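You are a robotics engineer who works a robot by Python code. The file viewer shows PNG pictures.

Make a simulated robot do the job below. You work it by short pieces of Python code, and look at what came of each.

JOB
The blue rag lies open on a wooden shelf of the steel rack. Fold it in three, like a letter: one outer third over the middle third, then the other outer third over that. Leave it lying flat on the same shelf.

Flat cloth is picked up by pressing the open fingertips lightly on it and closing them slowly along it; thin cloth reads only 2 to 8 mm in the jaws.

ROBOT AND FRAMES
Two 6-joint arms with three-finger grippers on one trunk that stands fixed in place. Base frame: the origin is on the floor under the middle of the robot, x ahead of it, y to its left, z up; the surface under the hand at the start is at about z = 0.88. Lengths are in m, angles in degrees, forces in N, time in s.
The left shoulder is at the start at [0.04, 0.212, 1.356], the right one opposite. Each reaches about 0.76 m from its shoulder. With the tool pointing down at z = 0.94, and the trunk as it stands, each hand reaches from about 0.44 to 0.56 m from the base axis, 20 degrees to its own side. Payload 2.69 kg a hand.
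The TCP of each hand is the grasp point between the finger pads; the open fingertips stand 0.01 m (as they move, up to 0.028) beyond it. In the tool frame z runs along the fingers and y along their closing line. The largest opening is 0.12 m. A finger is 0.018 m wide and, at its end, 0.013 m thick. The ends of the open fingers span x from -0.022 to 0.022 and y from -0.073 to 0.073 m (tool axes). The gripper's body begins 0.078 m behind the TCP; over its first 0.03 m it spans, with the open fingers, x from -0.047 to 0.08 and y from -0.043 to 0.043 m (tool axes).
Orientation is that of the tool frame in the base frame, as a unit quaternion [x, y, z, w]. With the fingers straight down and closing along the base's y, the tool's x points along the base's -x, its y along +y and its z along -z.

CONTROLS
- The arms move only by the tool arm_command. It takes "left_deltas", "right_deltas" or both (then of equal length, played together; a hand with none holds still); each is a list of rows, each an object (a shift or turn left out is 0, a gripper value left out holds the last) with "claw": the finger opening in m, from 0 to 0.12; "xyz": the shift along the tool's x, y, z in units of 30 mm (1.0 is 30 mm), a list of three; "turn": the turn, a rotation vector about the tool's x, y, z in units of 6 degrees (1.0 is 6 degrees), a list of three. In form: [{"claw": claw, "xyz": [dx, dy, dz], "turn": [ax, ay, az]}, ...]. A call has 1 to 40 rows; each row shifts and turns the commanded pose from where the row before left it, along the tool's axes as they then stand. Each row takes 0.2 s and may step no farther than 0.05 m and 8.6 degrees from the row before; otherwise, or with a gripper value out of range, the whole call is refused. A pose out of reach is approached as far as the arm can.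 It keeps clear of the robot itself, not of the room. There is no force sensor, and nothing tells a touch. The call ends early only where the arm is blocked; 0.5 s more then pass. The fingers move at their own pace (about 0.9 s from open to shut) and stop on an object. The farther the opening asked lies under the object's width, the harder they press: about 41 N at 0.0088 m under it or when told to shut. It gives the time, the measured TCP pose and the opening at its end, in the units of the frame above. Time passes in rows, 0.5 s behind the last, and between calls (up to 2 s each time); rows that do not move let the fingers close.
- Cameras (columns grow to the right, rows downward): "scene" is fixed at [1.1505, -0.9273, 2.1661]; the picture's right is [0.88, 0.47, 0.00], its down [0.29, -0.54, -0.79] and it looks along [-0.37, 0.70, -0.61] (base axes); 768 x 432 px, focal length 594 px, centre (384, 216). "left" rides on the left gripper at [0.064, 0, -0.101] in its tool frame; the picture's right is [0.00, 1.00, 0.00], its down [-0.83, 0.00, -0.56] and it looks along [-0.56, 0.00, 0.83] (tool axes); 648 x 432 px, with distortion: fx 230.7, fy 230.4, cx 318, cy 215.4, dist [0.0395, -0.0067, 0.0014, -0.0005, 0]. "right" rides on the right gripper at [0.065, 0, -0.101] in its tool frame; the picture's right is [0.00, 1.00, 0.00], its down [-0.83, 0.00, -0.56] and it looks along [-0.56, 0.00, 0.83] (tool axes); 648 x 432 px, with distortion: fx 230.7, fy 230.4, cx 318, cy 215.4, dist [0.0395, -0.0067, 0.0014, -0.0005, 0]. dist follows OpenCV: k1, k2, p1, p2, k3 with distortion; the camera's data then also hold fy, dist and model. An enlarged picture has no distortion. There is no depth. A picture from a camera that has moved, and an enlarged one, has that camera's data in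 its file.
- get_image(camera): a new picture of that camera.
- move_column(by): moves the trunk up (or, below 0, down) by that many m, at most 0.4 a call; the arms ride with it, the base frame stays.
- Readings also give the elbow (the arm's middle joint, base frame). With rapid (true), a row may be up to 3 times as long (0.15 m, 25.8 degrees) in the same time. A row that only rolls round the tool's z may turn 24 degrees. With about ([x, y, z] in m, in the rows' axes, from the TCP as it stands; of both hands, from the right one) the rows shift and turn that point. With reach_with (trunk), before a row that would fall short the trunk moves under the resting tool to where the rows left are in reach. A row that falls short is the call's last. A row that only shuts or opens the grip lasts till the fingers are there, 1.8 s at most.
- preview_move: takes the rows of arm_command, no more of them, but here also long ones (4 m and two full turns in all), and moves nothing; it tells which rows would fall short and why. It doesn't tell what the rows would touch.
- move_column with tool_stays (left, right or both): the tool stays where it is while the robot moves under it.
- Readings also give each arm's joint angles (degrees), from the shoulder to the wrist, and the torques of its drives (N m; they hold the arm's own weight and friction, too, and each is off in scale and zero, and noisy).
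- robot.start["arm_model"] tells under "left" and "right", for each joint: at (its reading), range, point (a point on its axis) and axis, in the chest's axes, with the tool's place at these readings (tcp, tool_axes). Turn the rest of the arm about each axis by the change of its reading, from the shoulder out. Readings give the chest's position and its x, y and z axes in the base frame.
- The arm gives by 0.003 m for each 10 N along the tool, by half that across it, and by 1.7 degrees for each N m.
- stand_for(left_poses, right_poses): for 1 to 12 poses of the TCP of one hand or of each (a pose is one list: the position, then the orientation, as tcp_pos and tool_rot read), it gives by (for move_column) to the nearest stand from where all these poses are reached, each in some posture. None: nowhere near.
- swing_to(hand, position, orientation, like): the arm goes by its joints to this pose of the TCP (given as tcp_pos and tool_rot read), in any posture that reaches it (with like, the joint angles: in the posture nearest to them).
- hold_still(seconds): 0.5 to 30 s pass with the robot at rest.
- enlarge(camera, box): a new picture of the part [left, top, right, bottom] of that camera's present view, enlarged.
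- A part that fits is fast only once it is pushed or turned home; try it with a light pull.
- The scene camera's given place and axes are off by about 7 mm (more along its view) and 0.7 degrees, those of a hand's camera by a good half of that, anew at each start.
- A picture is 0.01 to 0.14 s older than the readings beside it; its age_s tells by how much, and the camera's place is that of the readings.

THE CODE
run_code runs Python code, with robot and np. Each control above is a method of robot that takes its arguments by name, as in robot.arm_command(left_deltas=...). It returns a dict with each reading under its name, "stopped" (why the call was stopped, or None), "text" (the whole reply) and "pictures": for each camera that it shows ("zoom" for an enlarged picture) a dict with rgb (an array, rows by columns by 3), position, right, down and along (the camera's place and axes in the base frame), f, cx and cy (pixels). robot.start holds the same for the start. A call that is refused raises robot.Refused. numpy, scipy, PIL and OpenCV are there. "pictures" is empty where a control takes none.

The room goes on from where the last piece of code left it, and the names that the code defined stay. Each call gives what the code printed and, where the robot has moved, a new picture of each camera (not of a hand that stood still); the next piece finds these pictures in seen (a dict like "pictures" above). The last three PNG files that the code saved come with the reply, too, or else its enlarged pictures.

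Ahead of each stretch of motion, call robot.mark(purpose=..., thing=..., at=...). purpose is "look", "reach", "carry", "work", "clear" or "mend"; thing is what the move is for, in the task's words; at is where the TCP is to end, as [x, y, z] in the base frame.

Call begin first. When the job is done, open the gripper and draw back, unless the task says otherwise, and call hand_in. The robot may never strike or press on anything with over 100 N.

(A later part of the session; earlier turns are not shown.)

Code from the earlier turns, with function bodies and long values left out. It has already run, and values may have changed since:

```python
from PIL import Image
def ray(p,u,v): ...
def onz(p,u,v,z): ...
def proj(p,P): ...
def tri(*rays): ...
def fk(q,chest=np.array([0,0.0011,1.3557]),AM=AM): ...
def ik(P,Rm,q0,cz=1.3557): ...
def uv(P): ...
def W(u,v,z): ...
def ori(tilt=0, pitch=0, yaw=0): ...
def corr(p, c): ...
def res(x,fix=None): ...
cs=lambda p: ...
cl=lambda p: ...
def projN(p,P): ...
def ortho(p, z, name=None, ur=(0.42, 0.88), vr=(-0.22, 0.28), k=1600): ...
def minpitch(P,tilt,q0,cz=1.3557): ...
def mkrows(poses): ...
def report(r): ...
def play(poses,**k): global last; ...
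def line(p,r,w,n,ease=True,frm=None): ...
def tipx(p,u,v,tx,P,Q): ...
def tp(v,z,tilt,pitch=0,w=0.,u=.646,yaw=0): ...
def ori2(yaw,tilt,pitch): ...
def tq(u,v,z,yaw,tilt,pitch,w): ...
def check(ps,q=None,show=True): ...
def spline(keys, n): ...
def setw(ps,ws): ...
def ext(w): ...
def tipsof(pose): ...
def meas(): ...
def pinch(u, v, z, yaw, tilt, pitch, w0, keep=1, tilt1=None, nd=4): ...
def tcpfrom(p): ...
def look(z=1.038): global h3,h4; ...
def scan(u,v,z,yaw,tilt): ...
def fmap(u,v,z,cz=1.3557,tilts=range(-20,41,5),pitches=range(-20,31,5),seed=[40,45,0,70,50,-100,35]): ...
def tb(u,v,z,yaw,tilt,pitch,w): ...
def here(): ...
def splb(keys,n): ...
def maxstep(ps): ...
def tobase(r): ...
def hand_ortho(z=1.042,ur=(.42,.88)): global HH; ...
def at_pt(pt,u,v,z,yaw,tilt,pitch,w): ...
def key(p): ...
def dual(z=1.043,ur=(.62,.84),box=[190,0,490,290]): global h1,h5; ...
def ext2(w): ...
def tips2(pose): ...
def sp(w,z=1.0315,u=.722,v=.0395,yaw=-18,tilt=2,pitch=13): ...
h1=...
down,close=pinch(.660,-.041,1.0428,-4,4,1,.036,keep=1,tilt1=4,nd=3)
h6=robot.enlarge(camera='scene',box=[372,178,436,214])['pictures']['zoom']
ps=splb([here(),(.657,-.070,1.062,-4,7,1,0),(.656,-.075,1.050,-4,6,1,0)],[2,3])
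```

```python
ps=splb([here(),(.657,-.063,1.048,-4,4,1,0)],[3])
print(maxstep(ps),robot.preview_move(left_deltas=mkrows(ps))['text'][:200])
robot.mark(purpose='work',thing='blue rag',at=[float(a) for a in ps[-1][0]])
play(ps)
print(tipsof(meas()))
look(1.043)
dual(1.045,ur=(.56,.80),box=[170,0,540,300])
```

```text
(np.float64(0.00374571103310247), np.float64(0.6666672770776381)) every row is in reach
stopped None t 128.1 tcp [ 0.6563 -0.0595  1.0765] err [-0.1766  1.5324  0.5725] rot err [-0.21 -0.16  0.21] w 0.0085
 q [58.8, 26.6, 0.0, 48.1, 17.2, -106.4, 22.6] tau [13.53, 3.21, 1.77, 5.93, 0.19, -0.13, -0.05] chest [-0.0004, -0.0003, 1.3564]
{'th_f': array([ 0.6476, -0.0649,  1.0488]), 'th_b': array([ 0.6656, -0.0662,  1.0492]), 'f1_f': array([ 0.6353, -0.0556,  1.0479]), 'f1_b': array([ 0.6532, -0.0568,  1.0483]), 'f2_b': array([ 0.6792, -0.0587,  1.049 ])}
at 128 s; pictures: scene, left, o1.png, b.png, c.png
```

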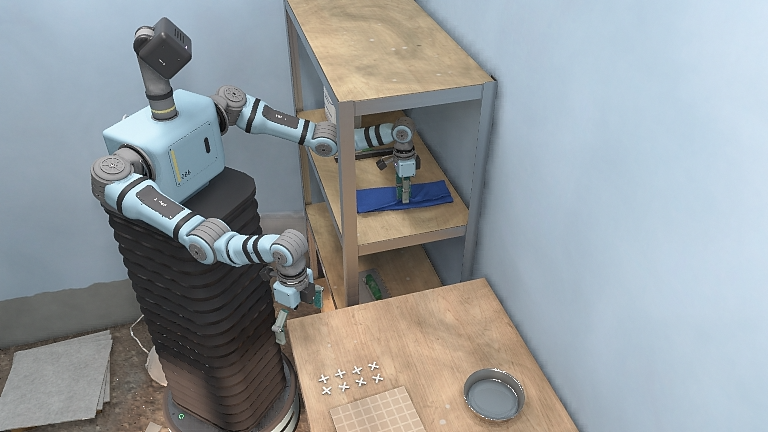

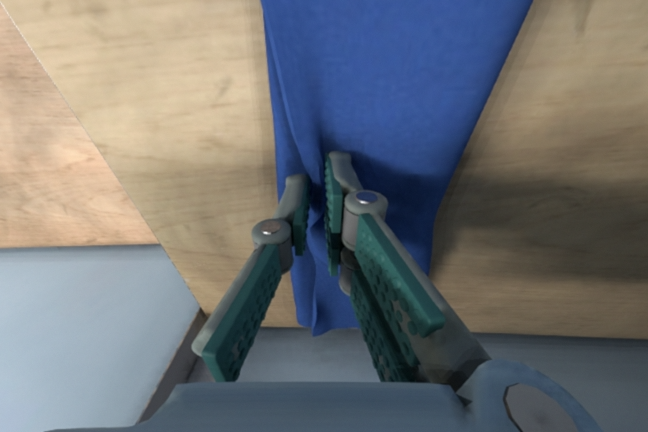

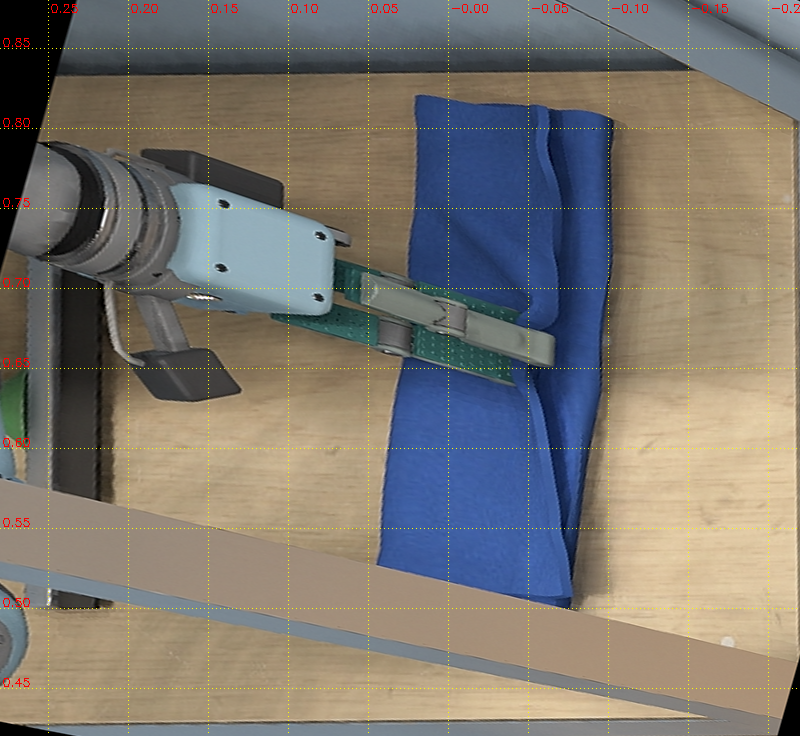

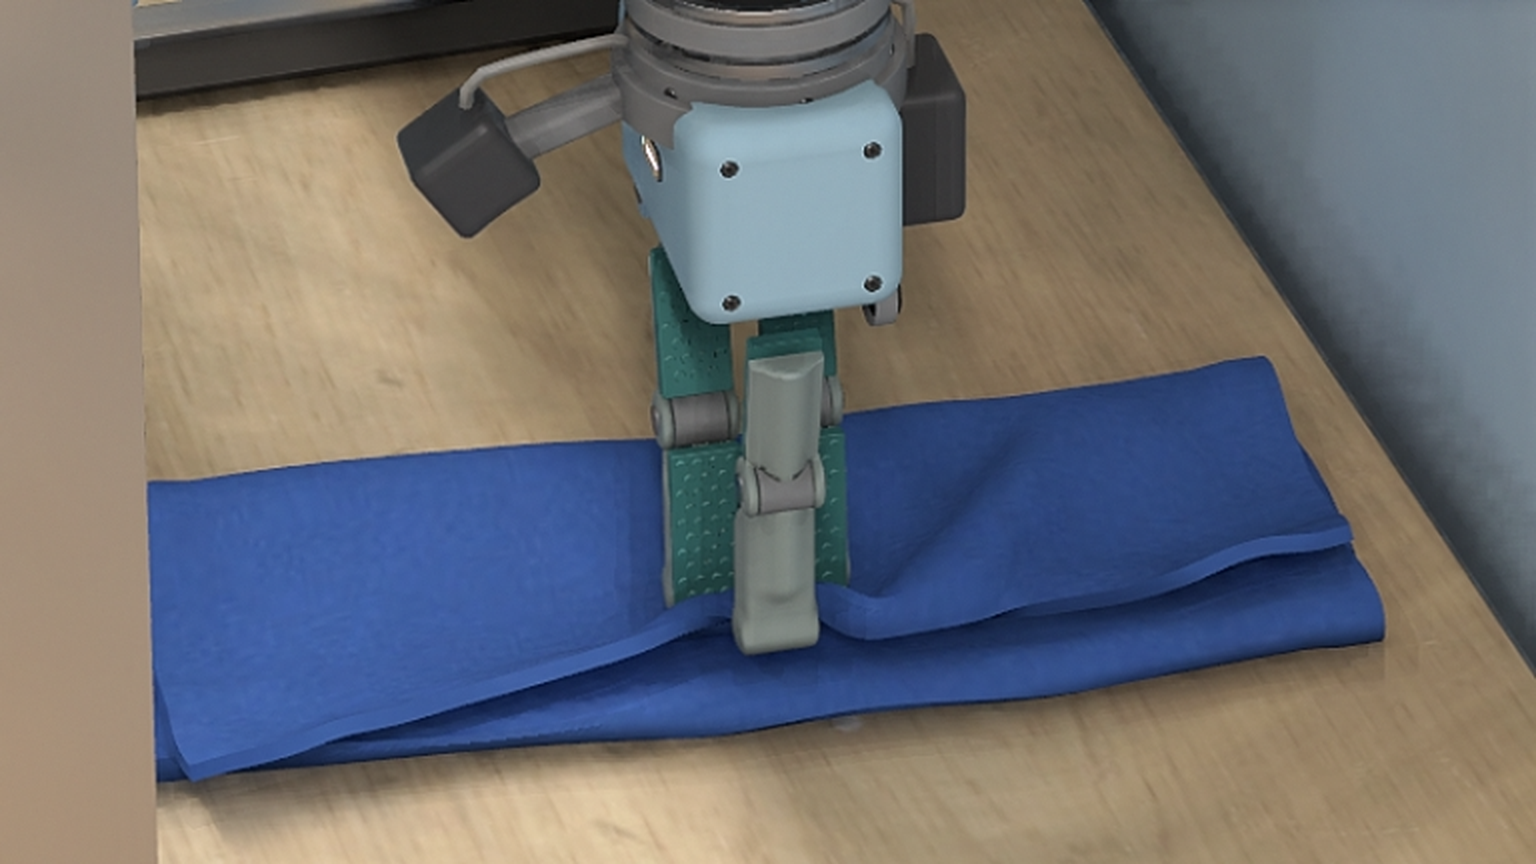

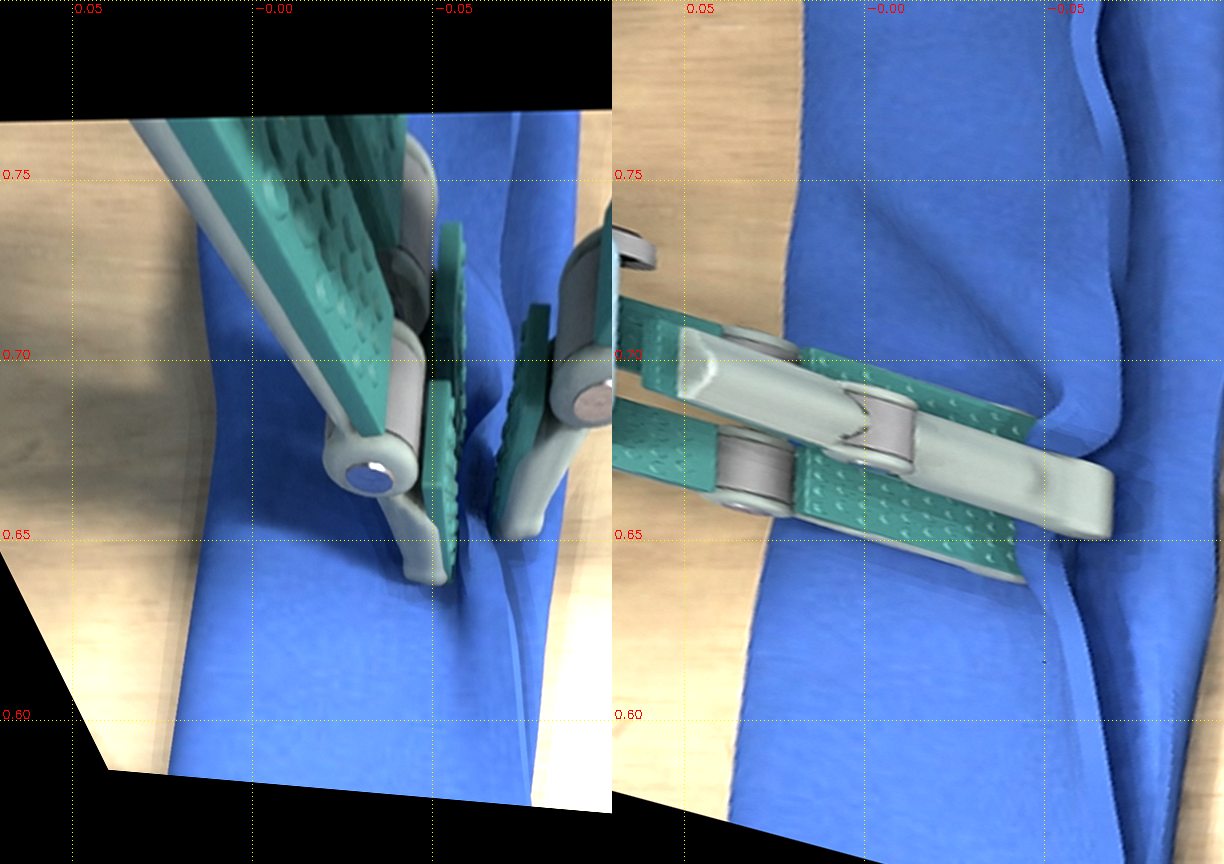

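```python
ps=[tq(.657,-.067,1.048,-4,4,1,.016),tq(.6565,-.074,1.048,-4,4,1,.03)]
ps+=setw(splb([key(ps[-1]),(.655,-.100,1.052,-4,8,3,.03),(.662,-.112,1.075,-4,11,6,.03),(.68,-.095,1.10,-2,13,8,.03)],[3,2,3]),[.03])
print(maxstep(ps),robot.preview_move(left_deltas=mkrows(ps))['text'][:300])
check(ps)
```

```text
(np.float64(0.014200996050207573), np.float64(2.218389177162857)) every row is in reach
[ 0.657 -0.067  1.048] [  60.   26.    0.   46.   17. -106.   23.] 0.0 el [0.439 0.047 1.247] wr [ 0.654 -0.049  1.296]
[ 0.656 -0.074  1.048] [  61.   25.    0.   45.   16. -105.   23.] 0.0 el [0.439 0.042 1.25 ] wr [ 0.653 -0.056  1.296]
[ 0.655 -0.084  1.048] [  60.   24.    0.   46.   17. -105.   24.] 0.0 el [0.437 0.04  1.247] wr [ 0.65  -0.061  1.296]
[ 0.655 -0.092  1.05 ] [  59.   24.    0.   48.   18. -104.   25.] 0.0 el [0.436 0.039 1.244] wr [ 0.646 -0.064  1.296]
[ 0.655 -0.1    1.052] [  58.   24.    0.   50.   19. -104.   26.] 0.0 el [0.434 0.04  1.239] wr [ 0.642 -0.066  1.298]
[ 0.657 -0.108  1.062] [  58.   24.    0.   53.   20. -104.   27.] 0.0 el [0.433 0.04  1.238] wr [ 0.638 -0.066  1.306]
[ 0.662 -0.112  1.075] [  59.   24.    0.   55.   20. -104.   28.] 0.0 el [0.434 0.041 1.24 ] wr [ 0.636 -0.065  1.318]
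[ 0.667 -0.11   1.084] [  59.   25.    0.   56.   21. -105.   29.] 0.0 el [0.437 0.044 1.243] wr [ 0.637 -0.06   1.326]
[ 0.673 -0.105  1.093] [  59.   26.    0.   56.   22. -105.   29.] 0.0 el [0.44  0.049 1.246] wr [ 0.64  -0.051  1.333]
[ 0.68  -0.095  1.1  ] [  60.   28.    0.   56.   23. -105.   29.] 0.0 el [0.443 0.056 1.251] wr [ 0.645 -0.04   1.34 ]
at 128 s; pictures: scene
```

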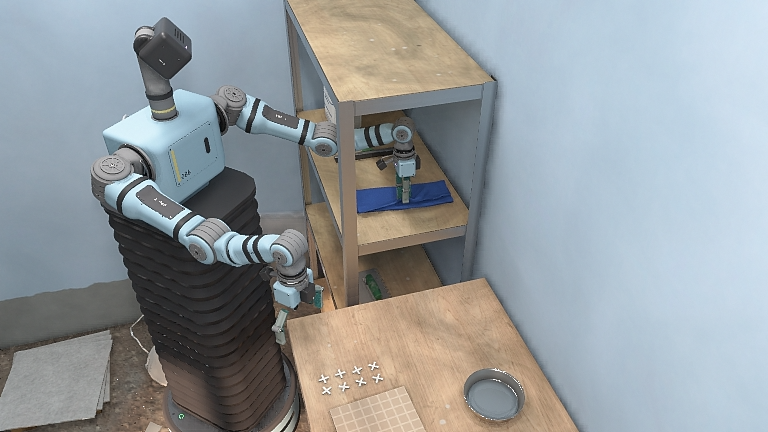

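```python
robot.mark(purpose='clear',thing='blue rag',at=[float(a) for a in ps[-1][0]])
play(ps)
look(1.043)
dual(1.045,ur=(.58,.84),box=[280,0,600,300])
```

```text
stopped None t 130.5 tcp [ 0.6757 -0.0856  1.1283] err [-0.3566  3.1788  1.2831] rot err [-0.08  0.36  0.09] w 0.0305
 q [60.1, 28.2, 0.0, 56.0, 23.7, -105.3, 28.7] tau [12.89, 3.91, 1.38, 5.79, 0.31, 0.27, 0.01] chest [-0.0005, -0.0001, 1.3564]
at 131 s; pictures: scene, left, o1.png, b.png, c.png
```

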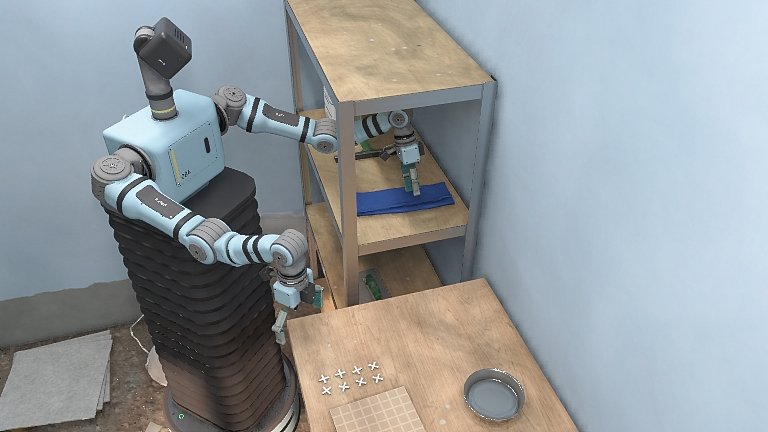

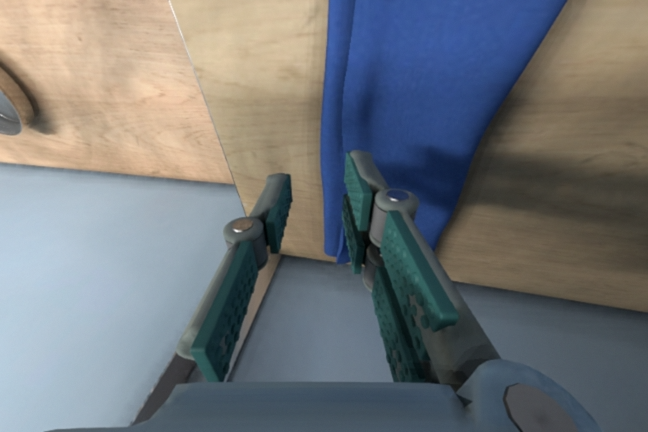

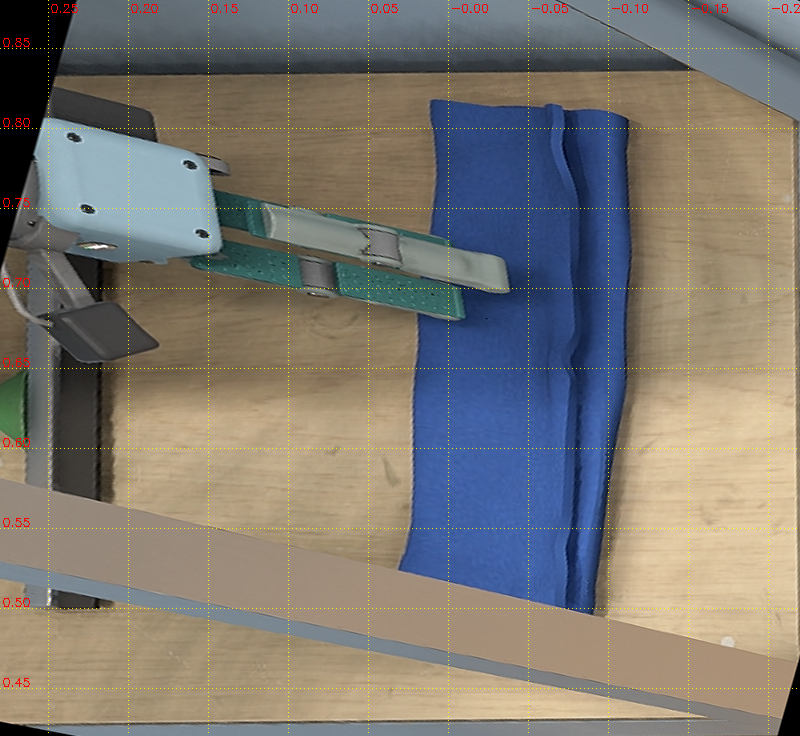

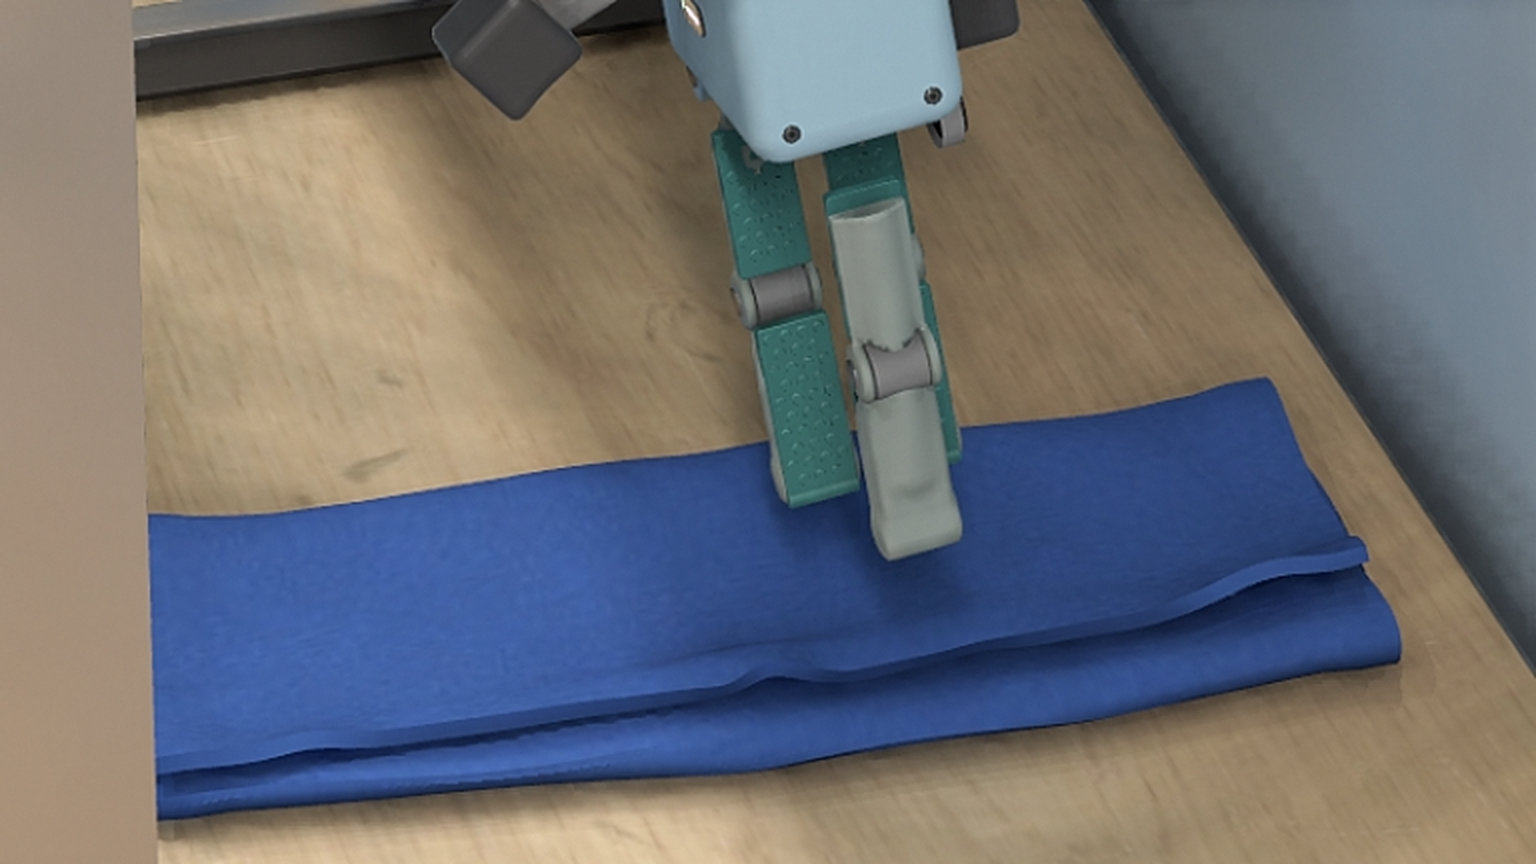

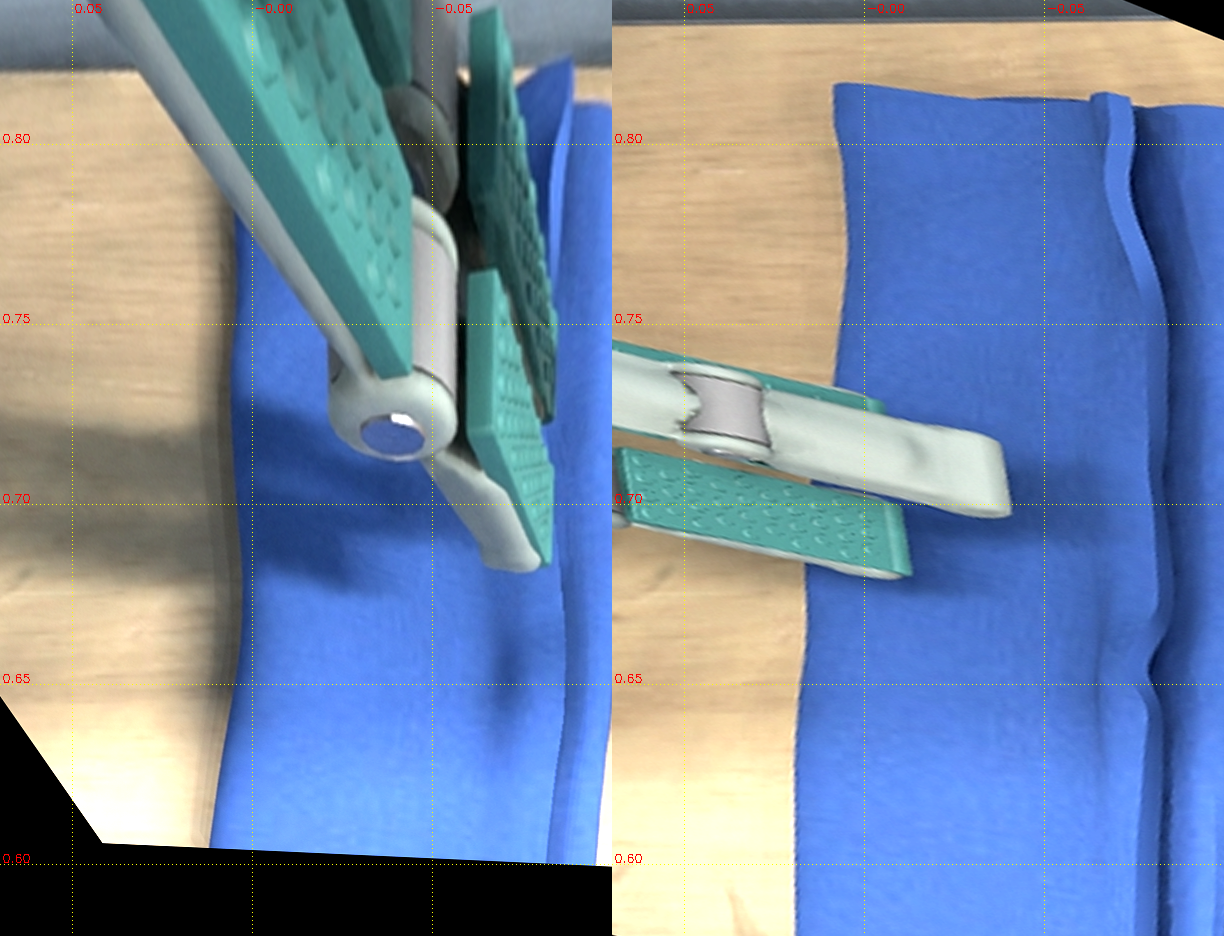

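```python
h1=robot.enlarge(camera='left',box=[280,0,600,300])['pictures']['zoom']
h5=robot.enlarge(camera='scene',box=[352,168,462,224])['pictures']['zoom']
ur=(.48,.84);vr=(-.13,.05)
im=ortho(cl(h1),1.045,None,ur=ur,vr=vr,k=3000);im2=ortho(cs(h5),1.045,None,ur=ur,vr=vr,k=3000)
Image.fromarray(np.clip(np.hstack([im,im2]).astype(float)*1.6,0,255).astype('uint8')).save('c.png')
h6=robot.enlarge(camera='scene',box=[410,178,462,210])['pictures']['zoom']
Image.fromarray(np.clip(h6['rgb'].astype(float)*1.5,0,255).astype('uint8')).resize((1404,864),Image.LANCZOS).save('b.png')
h7=robot.enlarge(camera='scene',box=[350,186,414,222])['pictures']['zoom']
Image.fromarray(np.clip(h7['rgb'].astype(float)*1.5,0,255).astype('uint8')).resize((1536,864),Image.LANCZOS).save('a.png')
```

```text
at 131 s; pictures: c.png, b.png, a.png
```

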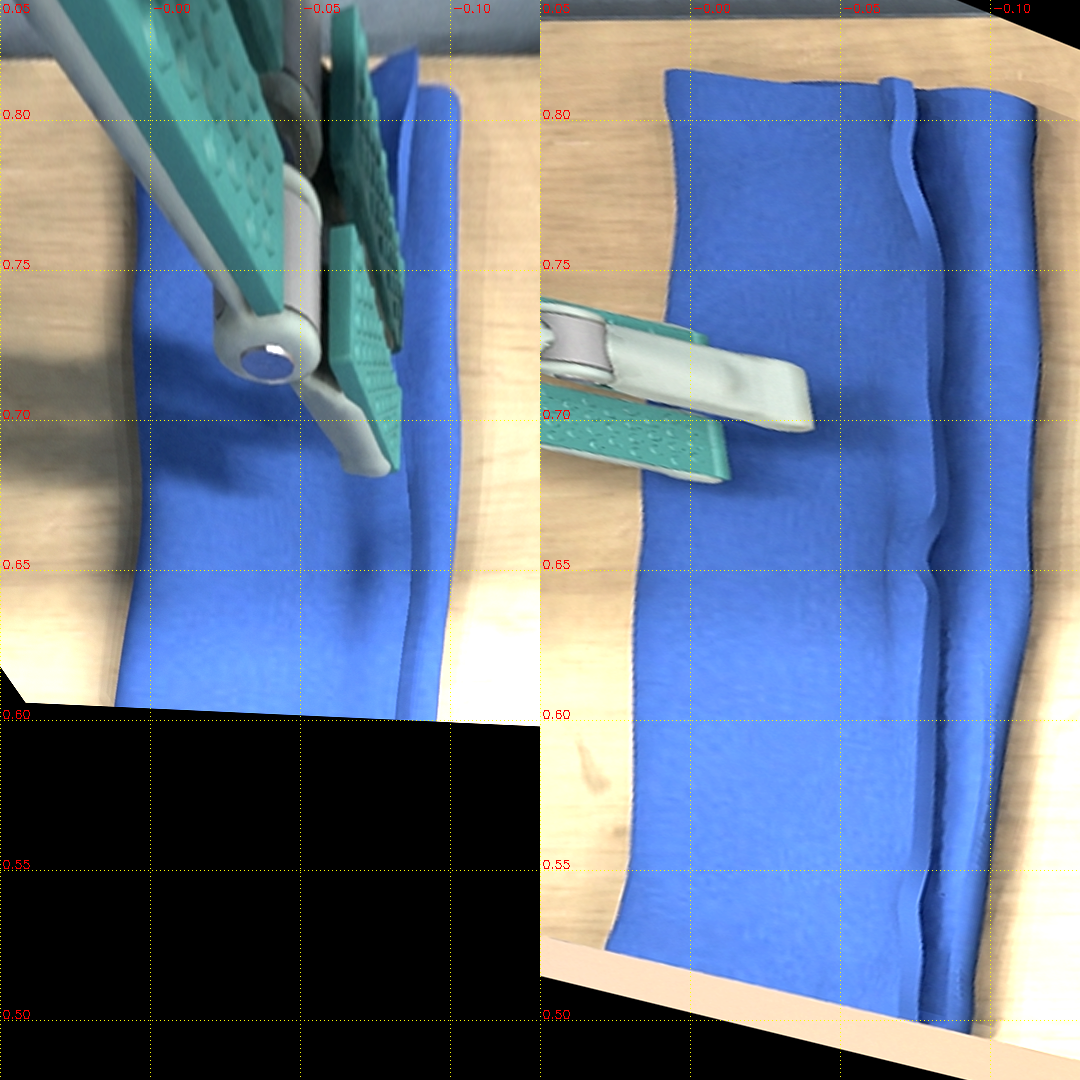

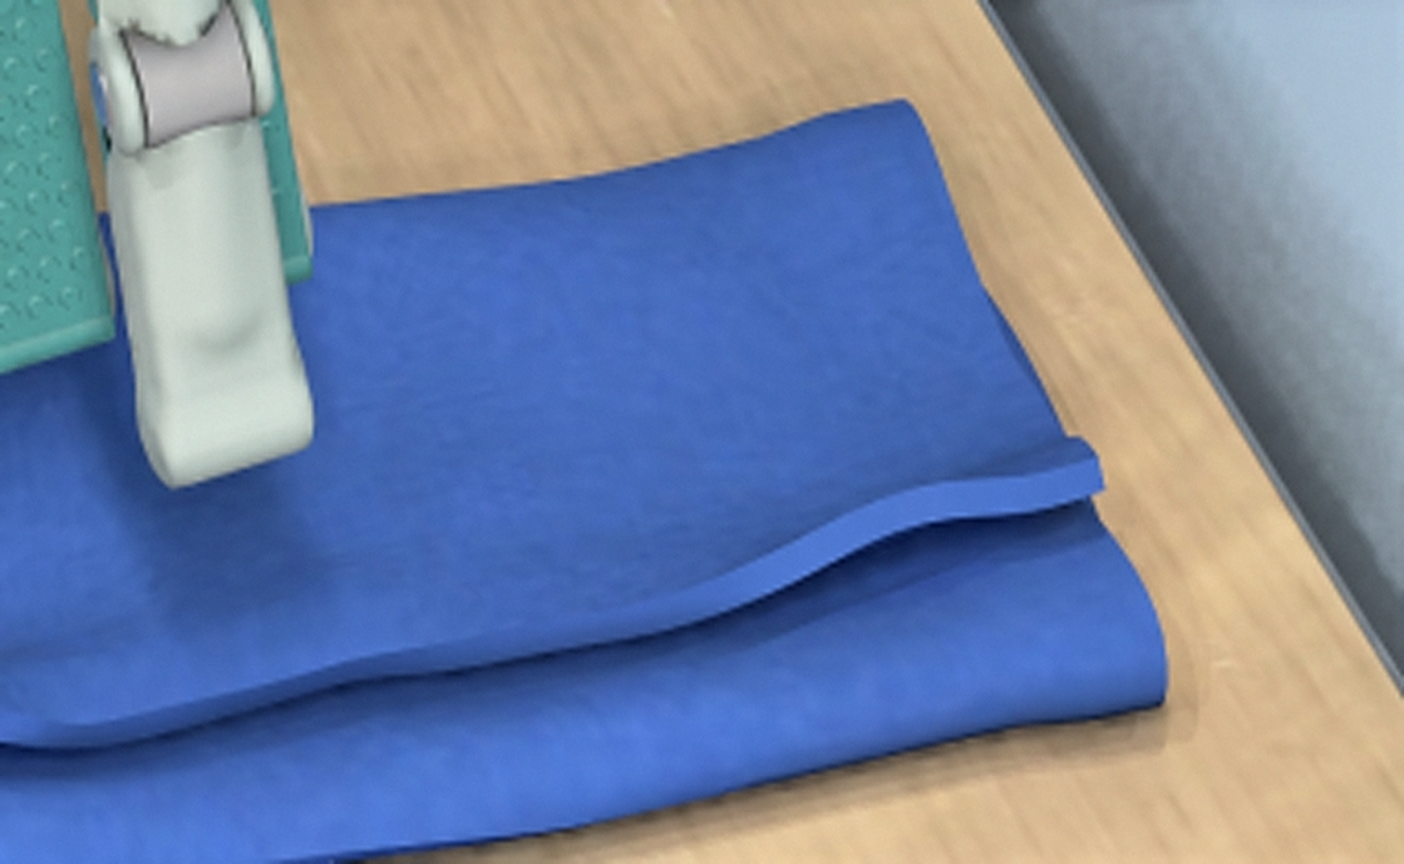

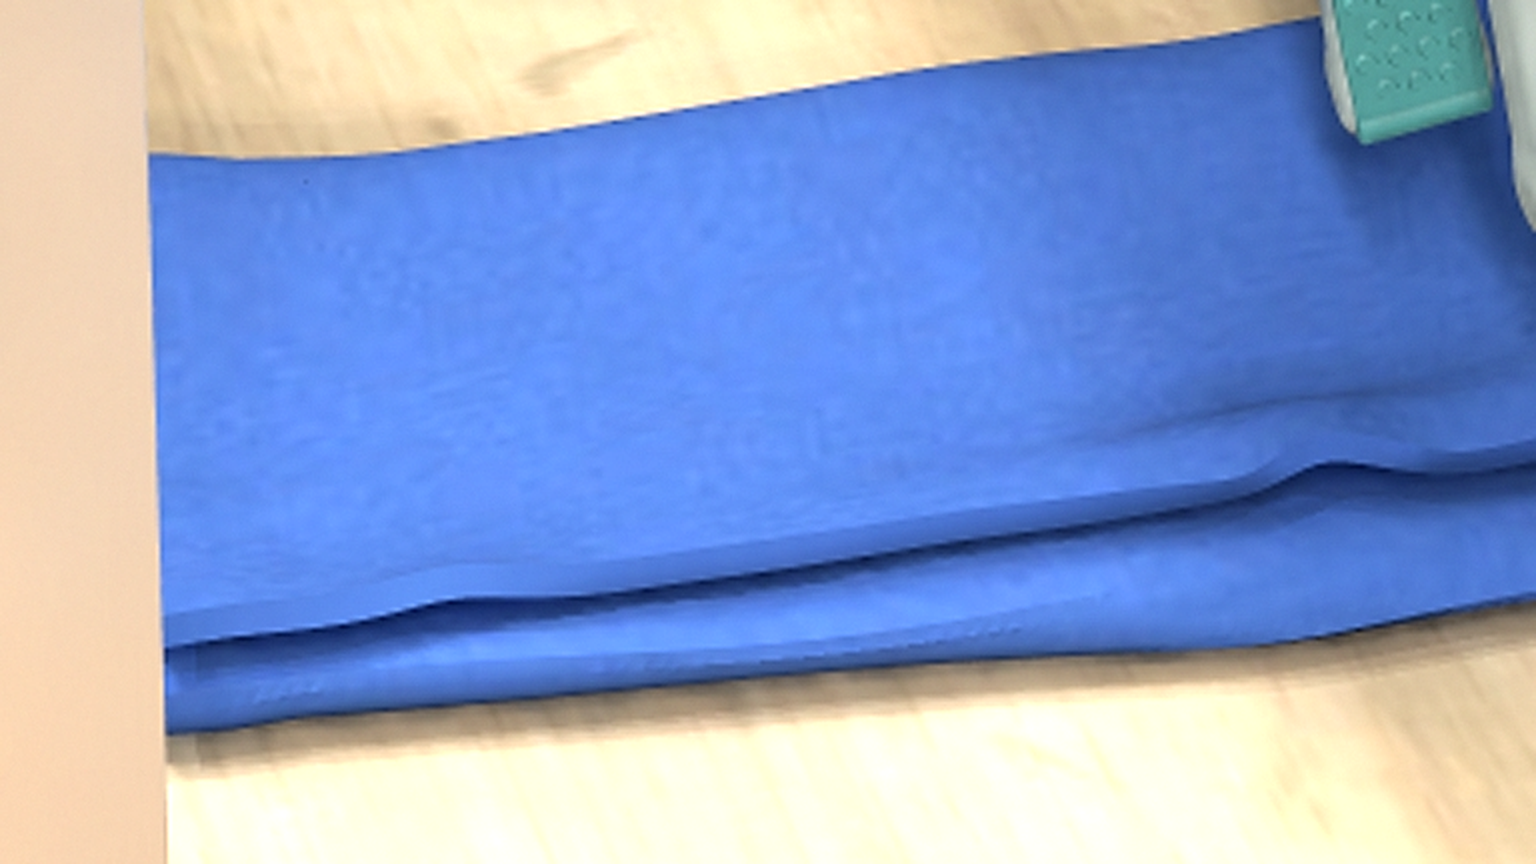

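```python
A=cl(h1);B=cs(h5)
def tri2(a,b,z=1.045):
    o=[];d=[]
    for c,p in ((A,a),(B,b)):
        P=np.array(c['position']);q=W(p[0],p[1],z)-P;o.append(P);d.append(q/np.linalg.norm(q))
    M=sum(np.eye(3)-np.outer(x,x) for x in d);r=sum((np.eye(3)-np.outer(x,x))@p for x,p in zip(d,o))
    X=np.linalg.solve(M,r)
    return uv(X).round(4),[round(float(np.linalg.norm(np.cross(X-p,x))),4) for x,p in zip(d,o)]
px=lambda x,y:(.84-y/3000,.05-(x%540)/3000)
print('back corner top',tri2(px(417,47),px(893,78)))
print('wrinkle',tri2(px(411,570),px(925,562)))
print('first fold back',tri2(px(460,95),px(1036,106)))
print(uv(np.array(A['position'])),uv(np.array(B['position'])))
# second fold silhouette
for uu,vh,vs in [(.61,.011,.0185),(.66,.003,.016),(.70,.004,.013),(.76,.005,.005)]:
    ca=uv(np.array(A['position']));cb=uv(np.array(B['position']))
    sa=(vh-ca[1])/(1.045-ca[2]);sb=(vs-cb[1])/(1.045-cb[2])
    dz=(vs-vh)/(sa-sb);print(uu,round(vh+sa*dz,4),round(1.045+dz,4),round(sa,2),round(sb,2))
```

```text
back corner top (array([ 0.8052, -0.0866,  1.0597]), [0.0004, 0.0004])
wrinkle (array([ 0.6491, -0.0862,  1.0512]), [0.0009, 0.0009])
first fold back (array([ 0.8109, -0.1051,  1.0394]), [0.003, 0.003])
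[ 0.6025 -0.0637  1.2095] [ 0.1763 -1.4736  2.1664]
0.61 0.0071 1.0536 -0.45 -1.33
0.66 -0.0027 1.0591 -0.41 -1.33
0.7 -0.0001 1.0548 -0.41 -1.33
0.76 0.005 1.045 -0.42 -1.32
at 131 s; pictures: none, as the robot has not moved
```

```python
print(here())
ps=setw(splb([here(),(.755,-.065,1.098,0,3,22,.03),(.798,-.056,1.076,0,-4,32,.03),(.804,-.066,1.0555,0,-5,34,.03),(.803,-.074,1.0555,0,-5,34,.03),(.785,-.082,1.078,0,0,30,.03),(.73,-.07,1.105,0,8,18,.03)],[3,3,3,2,2,3]),[.03])
print(maxstep(ps),robot.preview_move(left_deltas=mkrows(ps))['text'][:400])
check(ps)
for p in ps[5:13]: print(tipsof(p))
```

```text
(np.float64(0.68), np.float64(-0.09499999999999999), np.float64(1.1), np.float64(-2.0000000004060468), np.float64(13.000000000118504), np.float64(8.000000000126022), 0.03)
(np.float64(0.028584240294921005), np.float64(6.291253209201141)) left hand would fall short: row 9, 11 (row 9: the arm is stretched; short by 0.006 m and 0.0 degrees; another posture of the arm reaches the last pose; with reach_with the robot looks for a place from which the rows are in reach)
[ 0.709 -0.082  1.1  ] [  62.   27.    0.   51.   16. -100.   27.] 0.0 el [0.445 0.05  1.26 ] wr [ 0.652 -0.043  1.338]
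[ 0.734 -0.072  1.099] [ 64.  26.   0.  46.  10. -94.  25.] 0.0 el [0.446 0.045 1.267] wr [ 0.658 -0.047  1.334]
[ 0.755 -0.065  1.098] [ 66.  26.   0.  42.   4. -88.  24.] 0.0 el [0.446 0.039 1.274] wr [ 0.662 -0.053  1.328]
[ 0.773 -0.061  1.093] [ 67.  25.   0.  37.  -1. -82.  23.] 0.0 el [0.446 0.033 1.278] wr [ 0.664 -0.06   1.316]
[ 0.789 -0.057  1.085] [ 69.  23.   0.  31.  -6. -74.  24.] 0.0 el [0.445 0.026 1.283] wr [ 0.666 -0.067  1.3  ]
[ 0.798 -0.056  1.076] [ 70.  23.   0.  25.  -9. -68.  25.] 0.0 el [0.445 0.022 1.288] wr [ 0.666 -0.071  1.286]
[ 0.801 -0.058  1.068] [ 71.  22.   0.  20. -11. -64.  26.] 0.0 el [0.445 0.018 1.294] wr [ 0.666 -0.074  1.275]
[ 0.803 -0.062  1.059] [ 74.  21.   0.  12. -14. -58.  28.] 0.15 el [0.445 0.013 1.306] wr [ 0.664 -0.078  1.265]
[ 0.804 -0.066  1.056] [ 73.  21.   0.  12. -14. -57.  29.] 0.33 el [0.444 0.011 1.303] wr [ 0.661 -0.082  1.26 ]
[ 0.804 -0.07   1.056] [ 73.  21.   0.  12. -15. -57.  29.] 0.42 el [0.443 0.009 1.303] wr [ 0.66  -0.085  1.26 ]
[ 0.803 -0.074  1.056] [ 73.  20.   0.  12. -15. -57.  30.] 0.5 el [0.442 0.007 1.303] wr [ 0.658 -0.088  1.26 ]
[ 0.797 -0.079  1.064] [ 75.  20.   0.  12. -13. -59.  29.] 0.2 el [0.443 0.007 1.31 ] wr [ 0.66  -0.089  1.273]
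[ 0.785 -0.082  1.078] [ 69.  22.   0.  28.  -5. -71.  26.] 0.0 el [0.442 0.017 1.285] wr [ 0.661 -0.082  1.293]
[ 0.771 -0.081  1.088] [ 66.  23.   0.  38.   0. -80.  26.] 0.0 el [0.442 0.027 1.272] wr [ 0.659 -0.071  1.309]
[ 0.752 -0.077  1.097] [ 64.  25.   0.  45.   6. -88.  26.] 0.0 el [0.444 0.039 1.264] wr [ 0.656 -0.056  1.325]
[ 0.73  -0.07   1.105] [ 62.  28.   0.  52.  13. -96.  27.] 0.0 el [0.446 0.054 1.259] wr [ 0.653 -0.037  1.339]
{'th_f': array([ 0.7902, -0.0706,  1.0704]), 'th_b': array([ 0.8055, -0.0713,  1.0799]), 'f1_f': array([ 0.7792, -0.0402,  1.0656]), 'f1_b': array([ 0.7945, -0.0409,  1.0751]), 'f2_b': array([ 0.8165, -0.0419,  1.0889])}
{'th_f': array([ 0.7934, -0.0724,  1.0617]), 'th_b': array([ 0.8085, -0.0731,  1.0714]), 'f1_f': array([ 0.7825, -0.0419,  1.057 ]), 'f1_b': array([ 0.7976, -0.0427,  1.0667]), 'f2_b': array([ 0.8194, -0.0438,  1.0809])}
{'th_f': array([ 0.7956, -0.0763,  1.0532]), 'th_b': array([ 0.8106, -0.0772,  1.0631]), 'f1_f': array([ 0.7848, -0.0458,  1.0485]), 'f1_b': array([ 0.7998, -0.0467,  1.0585]), 'f2_b': array([ 0.8214, -0.0479,  1.0729])}
{'th_f': array([ 0.7964, -0.0805,  1.0494]), 'th_b': array([ 0.8113, -0.0814,  1.0594]), 'f1_f': array([ 0.7856, -0.05  ,  1.0447]), 'f1_b': array([ 0.8006, -0.0509,  1.0548]), 'f2_b': array([ 0.8221, -0.0521,  1.0692])}
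{'th_f': array([ 0.7962, -0.0844,  1.0494]), 'th_b': array([ 0.8111, -0.0853,  1.0594]), 'f1_f': array([ 0.7854, -0.0539,  1.0447]), 'f1_b': array([ 0.8003, -0.0548,  1.0548]), 'f2_b': array([ 0.8219, -0.0561,  1.0692])}
{'th_f': array([ 0.7954, -0.0885,  1.0494]), 'th_b': array([ 0.8103, -0.0894,  1.0594]), 'f1_f': array([ 0.7846, -0.058 ,  1.0447]), 'f1_b': array([ 0.7996, -0.0589,  1.0548]), 'f2_b': array([ 0.8211, -0.0601,  1.0692])}
{'th_f': array([ 0.789 , -0.0937,  1.0587]), 'th_b': array([ 0.8042, -0.0943,  1.0684]), 'f1_f': array([ 0.7781, -0.0634,  1.0534]), 'f1_b': array([ 0.7932, -0.0639,  1.0631]), 'f2_b': array([ 0.8151, -0.0647,  1.0771])}
{'th_f': array([ 0.7771, -0.097 ,  1.0737]), 'th_b': array([ 0.7927, -0.097 ,  1.0827]), 'f1_f': array([ 0.7658, -0.067 ,  1.0672]), 'f1_b': array([ 0.7814, -0.067 ,  1.0762]), 'f2_b': array([ 0.8039, -0.067 ,  1.0892])}
at 131 s; pictures: scene
```

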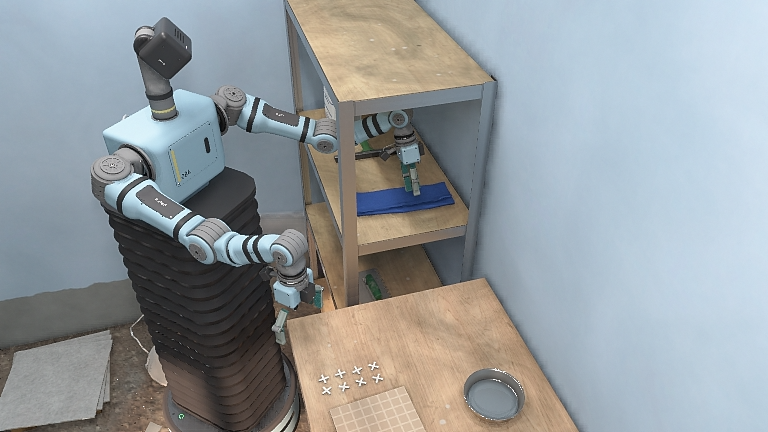

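```python
ps=splb([here(),(.765,-.078,1.102,0,11,25,.016),(.805,-.070,1.082,0,8,35,.008),(.809,-.079,1.0605,0,8,37,.008),(.808,-.088,1.0605,0,8,37,.008),(.79,-.096,1.084,0,10,32,.008),(.72,-.075,1.11,0,14,16,.03)],[3,3,3,2,2,3])
ps=setw(ps,[.02,.008]+[.008]*11+[.016,.024,.03])
print(maxstep(ps),robot.preview_move(left_deltas=mkrows(ps))['text'][:400])
check(ps)
for p in ps[5:13]: print(tipsof(p))
```

```text
(np.float64(0.03148082203071323), np.float64(6.697824853036745)) every row is in reach
[ 0.714 -0.088  1.101] [ 61.  28.   0.  53.  19. -98.  28.] 0.0 el [0.445 0.056 1.255] wr [ 0.652 -0.036  1.336]
[ 0.743 -0.082  1.102] [ 62.  28.   0.  50.  16. -91.  27.] 0.0 el [0.446 0.055 1.258] wr [ 0.657 -0.035  1.33 ]
[ 0.765 -0.078  1.102] [ 62.  28.   0.  48.  13. -85.  27.] 0.0 el [0.446 0.054 1.259] wr [ 0.66  -0.035  1.323]
[ 0.783 -0.074  1.098] [ 62.  28.   0.  45.  10. -79.  26.] 0.0 el [0.445 0.053 1.258] wr [ 0.662 -0.037  1.312]
[ 0.798 -0.071  1.09 ] [ 62.  27.   0.  42.   7. -73.  26.] 0.0 el [0.444 0.05  1.256] wr [ 0.663 -0.04   1.297]
[ 0.805 -0.07   1.082] [ 61.  27.   0.  41.   5. -69.  27.] 0.0 el [0.442 0.049 1.252] wr [ 0.663 -0.042  1.284]
[ 0.807 -0.072  1.073] [ 60.  26.   0.  40.   4. -66.  28.] 0.0 el [0.44  0.048 1.248] wr [ 0.661 -0.044  1.272]
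[ 0.809 -0.075  1.065] [ 60.  25.   0.  38.   4. -64.  28.] 0.0 el [0.439 0.046 1.246] wr [ 0.66  -0.047  1.262]
[ 0.809 -0.079  1.06 ] [ 60.  25.   0.  36.   3. -62.  29.] 0.0 el [0.438 0.042 1.248] wr [ 0.66  -0.051  1.257]
[ 0.809 -0.083  1.06 ] [ 61.  24.   0.  35.   2. -62.  29.] 0.0 el [0.438 0.039 1.25 ] wr [ 0.659 -0.056  1.257]
[ 0.808 -0.088  1.06 ] [ 62.  24.   0.  34.   1. -61.  29.] 0.0 el [0.438 0.035 1.253] wr [ 0.659 -0.06   1.257]
[ 0.802 -0.093  1.07 ] [ 62.  24.   0.  36.   3. -65.  29.] 0.0 el [0.439 0.034 1.255] wr [ 0.658 -0.062  1.27 ]
[ 0.79  -0.096  1.084] [ 63.  24.   0.  40.   6. -72.  28.] 0.0 el [0.441 0.037 1.258] wr [ 0.658 -0.059  1.291]
[ 0.773 -0.094  1.094] [ 62.  26.   0.  45.  10. -79.  28.] 0.0 el [0.442 0.044 1.257] wr [ 0.657 -0.051  1.309]
[ 0.75  -0.086  1.102] [ 61.  28.   0.  51.  15. -88.  28.] 0.0 el [0.445 0.056 1.254] wr [ 0.654 -0.037  1.326]
[ 0.72  -0.075  1.11 ] [ 59.  31.   0.  57.  23. -98.  29.] 0.0 el [0.447 0.071 1.251] wr [ 0.652 -0.017  1.342]
{'th_f': array([ 0.7975, -0.0747,  1.0776]), 'th_b': array([ 0.8123, -0.0732,  1.0878]), 'f1_f': array([ 0.7869, -0.0678,  1.0691]), 'f1_b': array([ 0.8016, -0.0663,  1.0793]), 'f2_b': array([ 0.8229, -0.0643,  1.0941])}
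{'th_f': array([ 0.7997, -0.0762,  1.0688]), 'th_b': array([ 0.8143, -0.0747,  1.0793]), 'f1_f': array([ 0.7892, -0.0693,  1.0601]), 'f1_b': array([ 0.8038, -0.0679,  1.0706]), 'f2_b': array([ 0.8248, -0.0657,  1.0857])}
{'th_f': array([ 0.8012, -0.0797,  1.0599]), 'th_b': array([ 0.8156, -0.0782,  1.0705]), 'f1_f': array([ 0.7908, -0.0729,  1.0511]), 'f1_b': array([ 0.8052, -0.0714,  1.0617]), 'f2_b': array([ 0.826 , -0.0692,  1.0771])}
{'th_f': array([ 0.8017, -0.0837,  1.0558]), 'th_b': array([ 0.8161, -0.0822,  1.0665]), 'f1_f': array([ 0.7913, -0.0769,  1.047 ]), 'f1_b': array([ 0.8057, -0.0754,  1.0577]), 'f2_b': array([ 0.8265, -0.0732,  1.0732])}
{'th_f': array([ 0.8015, -0.0881,  1.0558]), 'th_b': array([ 0.8158, -0.0865,  1.0665]), 'f1_f': array([ 0.7911, -0.0812,  1.047 ]), 'f1_b': array([ 0.8054, -0.0797,  1.0577]), 'f2_b': array([ 0.8262, -0.0775,  1.0732])}
{'th_f': array([ 0.8007, -0.0927,  1.0558]), 'th_b': array([ 0.8151, -0.0912,  1.0665]), 'f1_f': array([ 0.7903, -0.0859,  1.047 ]), 'f1_b': array([ 0.8047, -0.0844,  1.0577]), 'f2_b': array([ 0.8255, -0.0822,  1.0732])}
{'th_f': array([ 0.7945, -0.0978,  1.0653]), 'th_b': array([ 0.8092, -0.0962,  1.0756]), 'f1_f': array([ 0.7839, -0.091 ,  1.0567]), 'f1_b': array([ 0.7986, -0.0894,  1.067 ]), 'f2_b': array([ 0.8198, -0.0872,  1.0818])}
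{'th_f': array([ 0.7823, -0.1007,  1.0801]), 'th_b': array([ 0.7976, -0.0991,  1.0895]), 'f1_f': array([ 0.7713, -0.0941,  1.072 ]), 'f1_b': array([ 0.7865, -0.0924,  1.0813]), 'f2_b': array([ 0.8086, -0.09  ,  1.0949])}
at 131 s; pictures: scene
```

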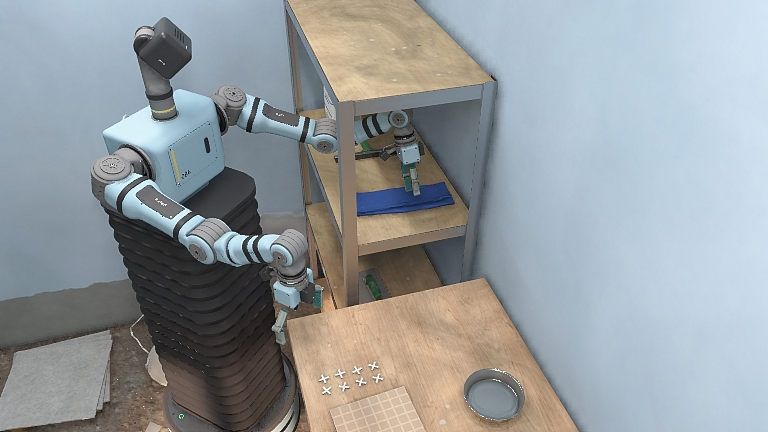

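```python
robot.mark(purpose='work',thing='blue rag',at=[float(a) for a in ps[10][0]])
r1=play(ps[:11])
print(tipsof(meas()))
if r1['stopped'] is None:
    robot.mark(purpose='clear',thing='blue rag',at=[float(a) for a in ps[-1][0]])
    play(ps[11:])
h1=robot.enlarge(camera='left',box=[250,0,570,300])['pictures']['zoom']
h5=robot.enlarge(camera='scene',box=[352,168,462,224])['pictures']['zoom']
ur=(.48,.84);vr=(-.13,.05)
im=ortho(cl(h1),1.045,None,ur=ur,vr=vr,k=3000);im2=ortho(cs(h5),1.045,None,ur=ur,vr=vr,k=3000)
Image.fromarray(np.clip(np.hstack([im,im2]).astype(float)*1.6,0,255).astype('uint8')).save('c.png')
look(1.043)
```

```text
stopped None t 133.1 tcp [ 0.7919 -0.084   1.0824] err [ 0.7638  0.9354 -0.2442] rot err [-0.05  0.23  0.46] w 0.009
 q [61.7, 24.0, 0.0, 33.9, 1.6, -61.1, 28.6] tau [14.42, 3.25, 1.17, 5.76, 0.0, 0.76, -0.05] chest [-0.0003, -0.0006, 1.3564]
{'th_f': array([ 0.8014, -0.0922,  1.0555]), 'th_b': array([ 0.8158, -0.0908,  1.0662]), 'f1_f': array([ 0.791 , -0.0842,  1.0466]), 'f1_b': array([ 0.8054, -0.0829,  1.0573]), 'f2_b': array([ 0.8262, -0.0809,  1.0727])}
stopped None t 134.7 tcp [ 0.7114 -0.0674  1.1352] err [-0.9048  1.0898 -0.9158] rot err [-0.01 -0.05  0.3 ] w 0.0296
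 q [58.9, 31.2, 0.0, 57.1, 23.0, -98.0, 29.1] tau [13.33, 4.76, 1.35, 5.4, 0.27, 0.4, -0.04] chest [-0.0004, -0.0002, 1.3564]
at 135 s; pictures: scene, left, c.png, o1.png, b.png
```

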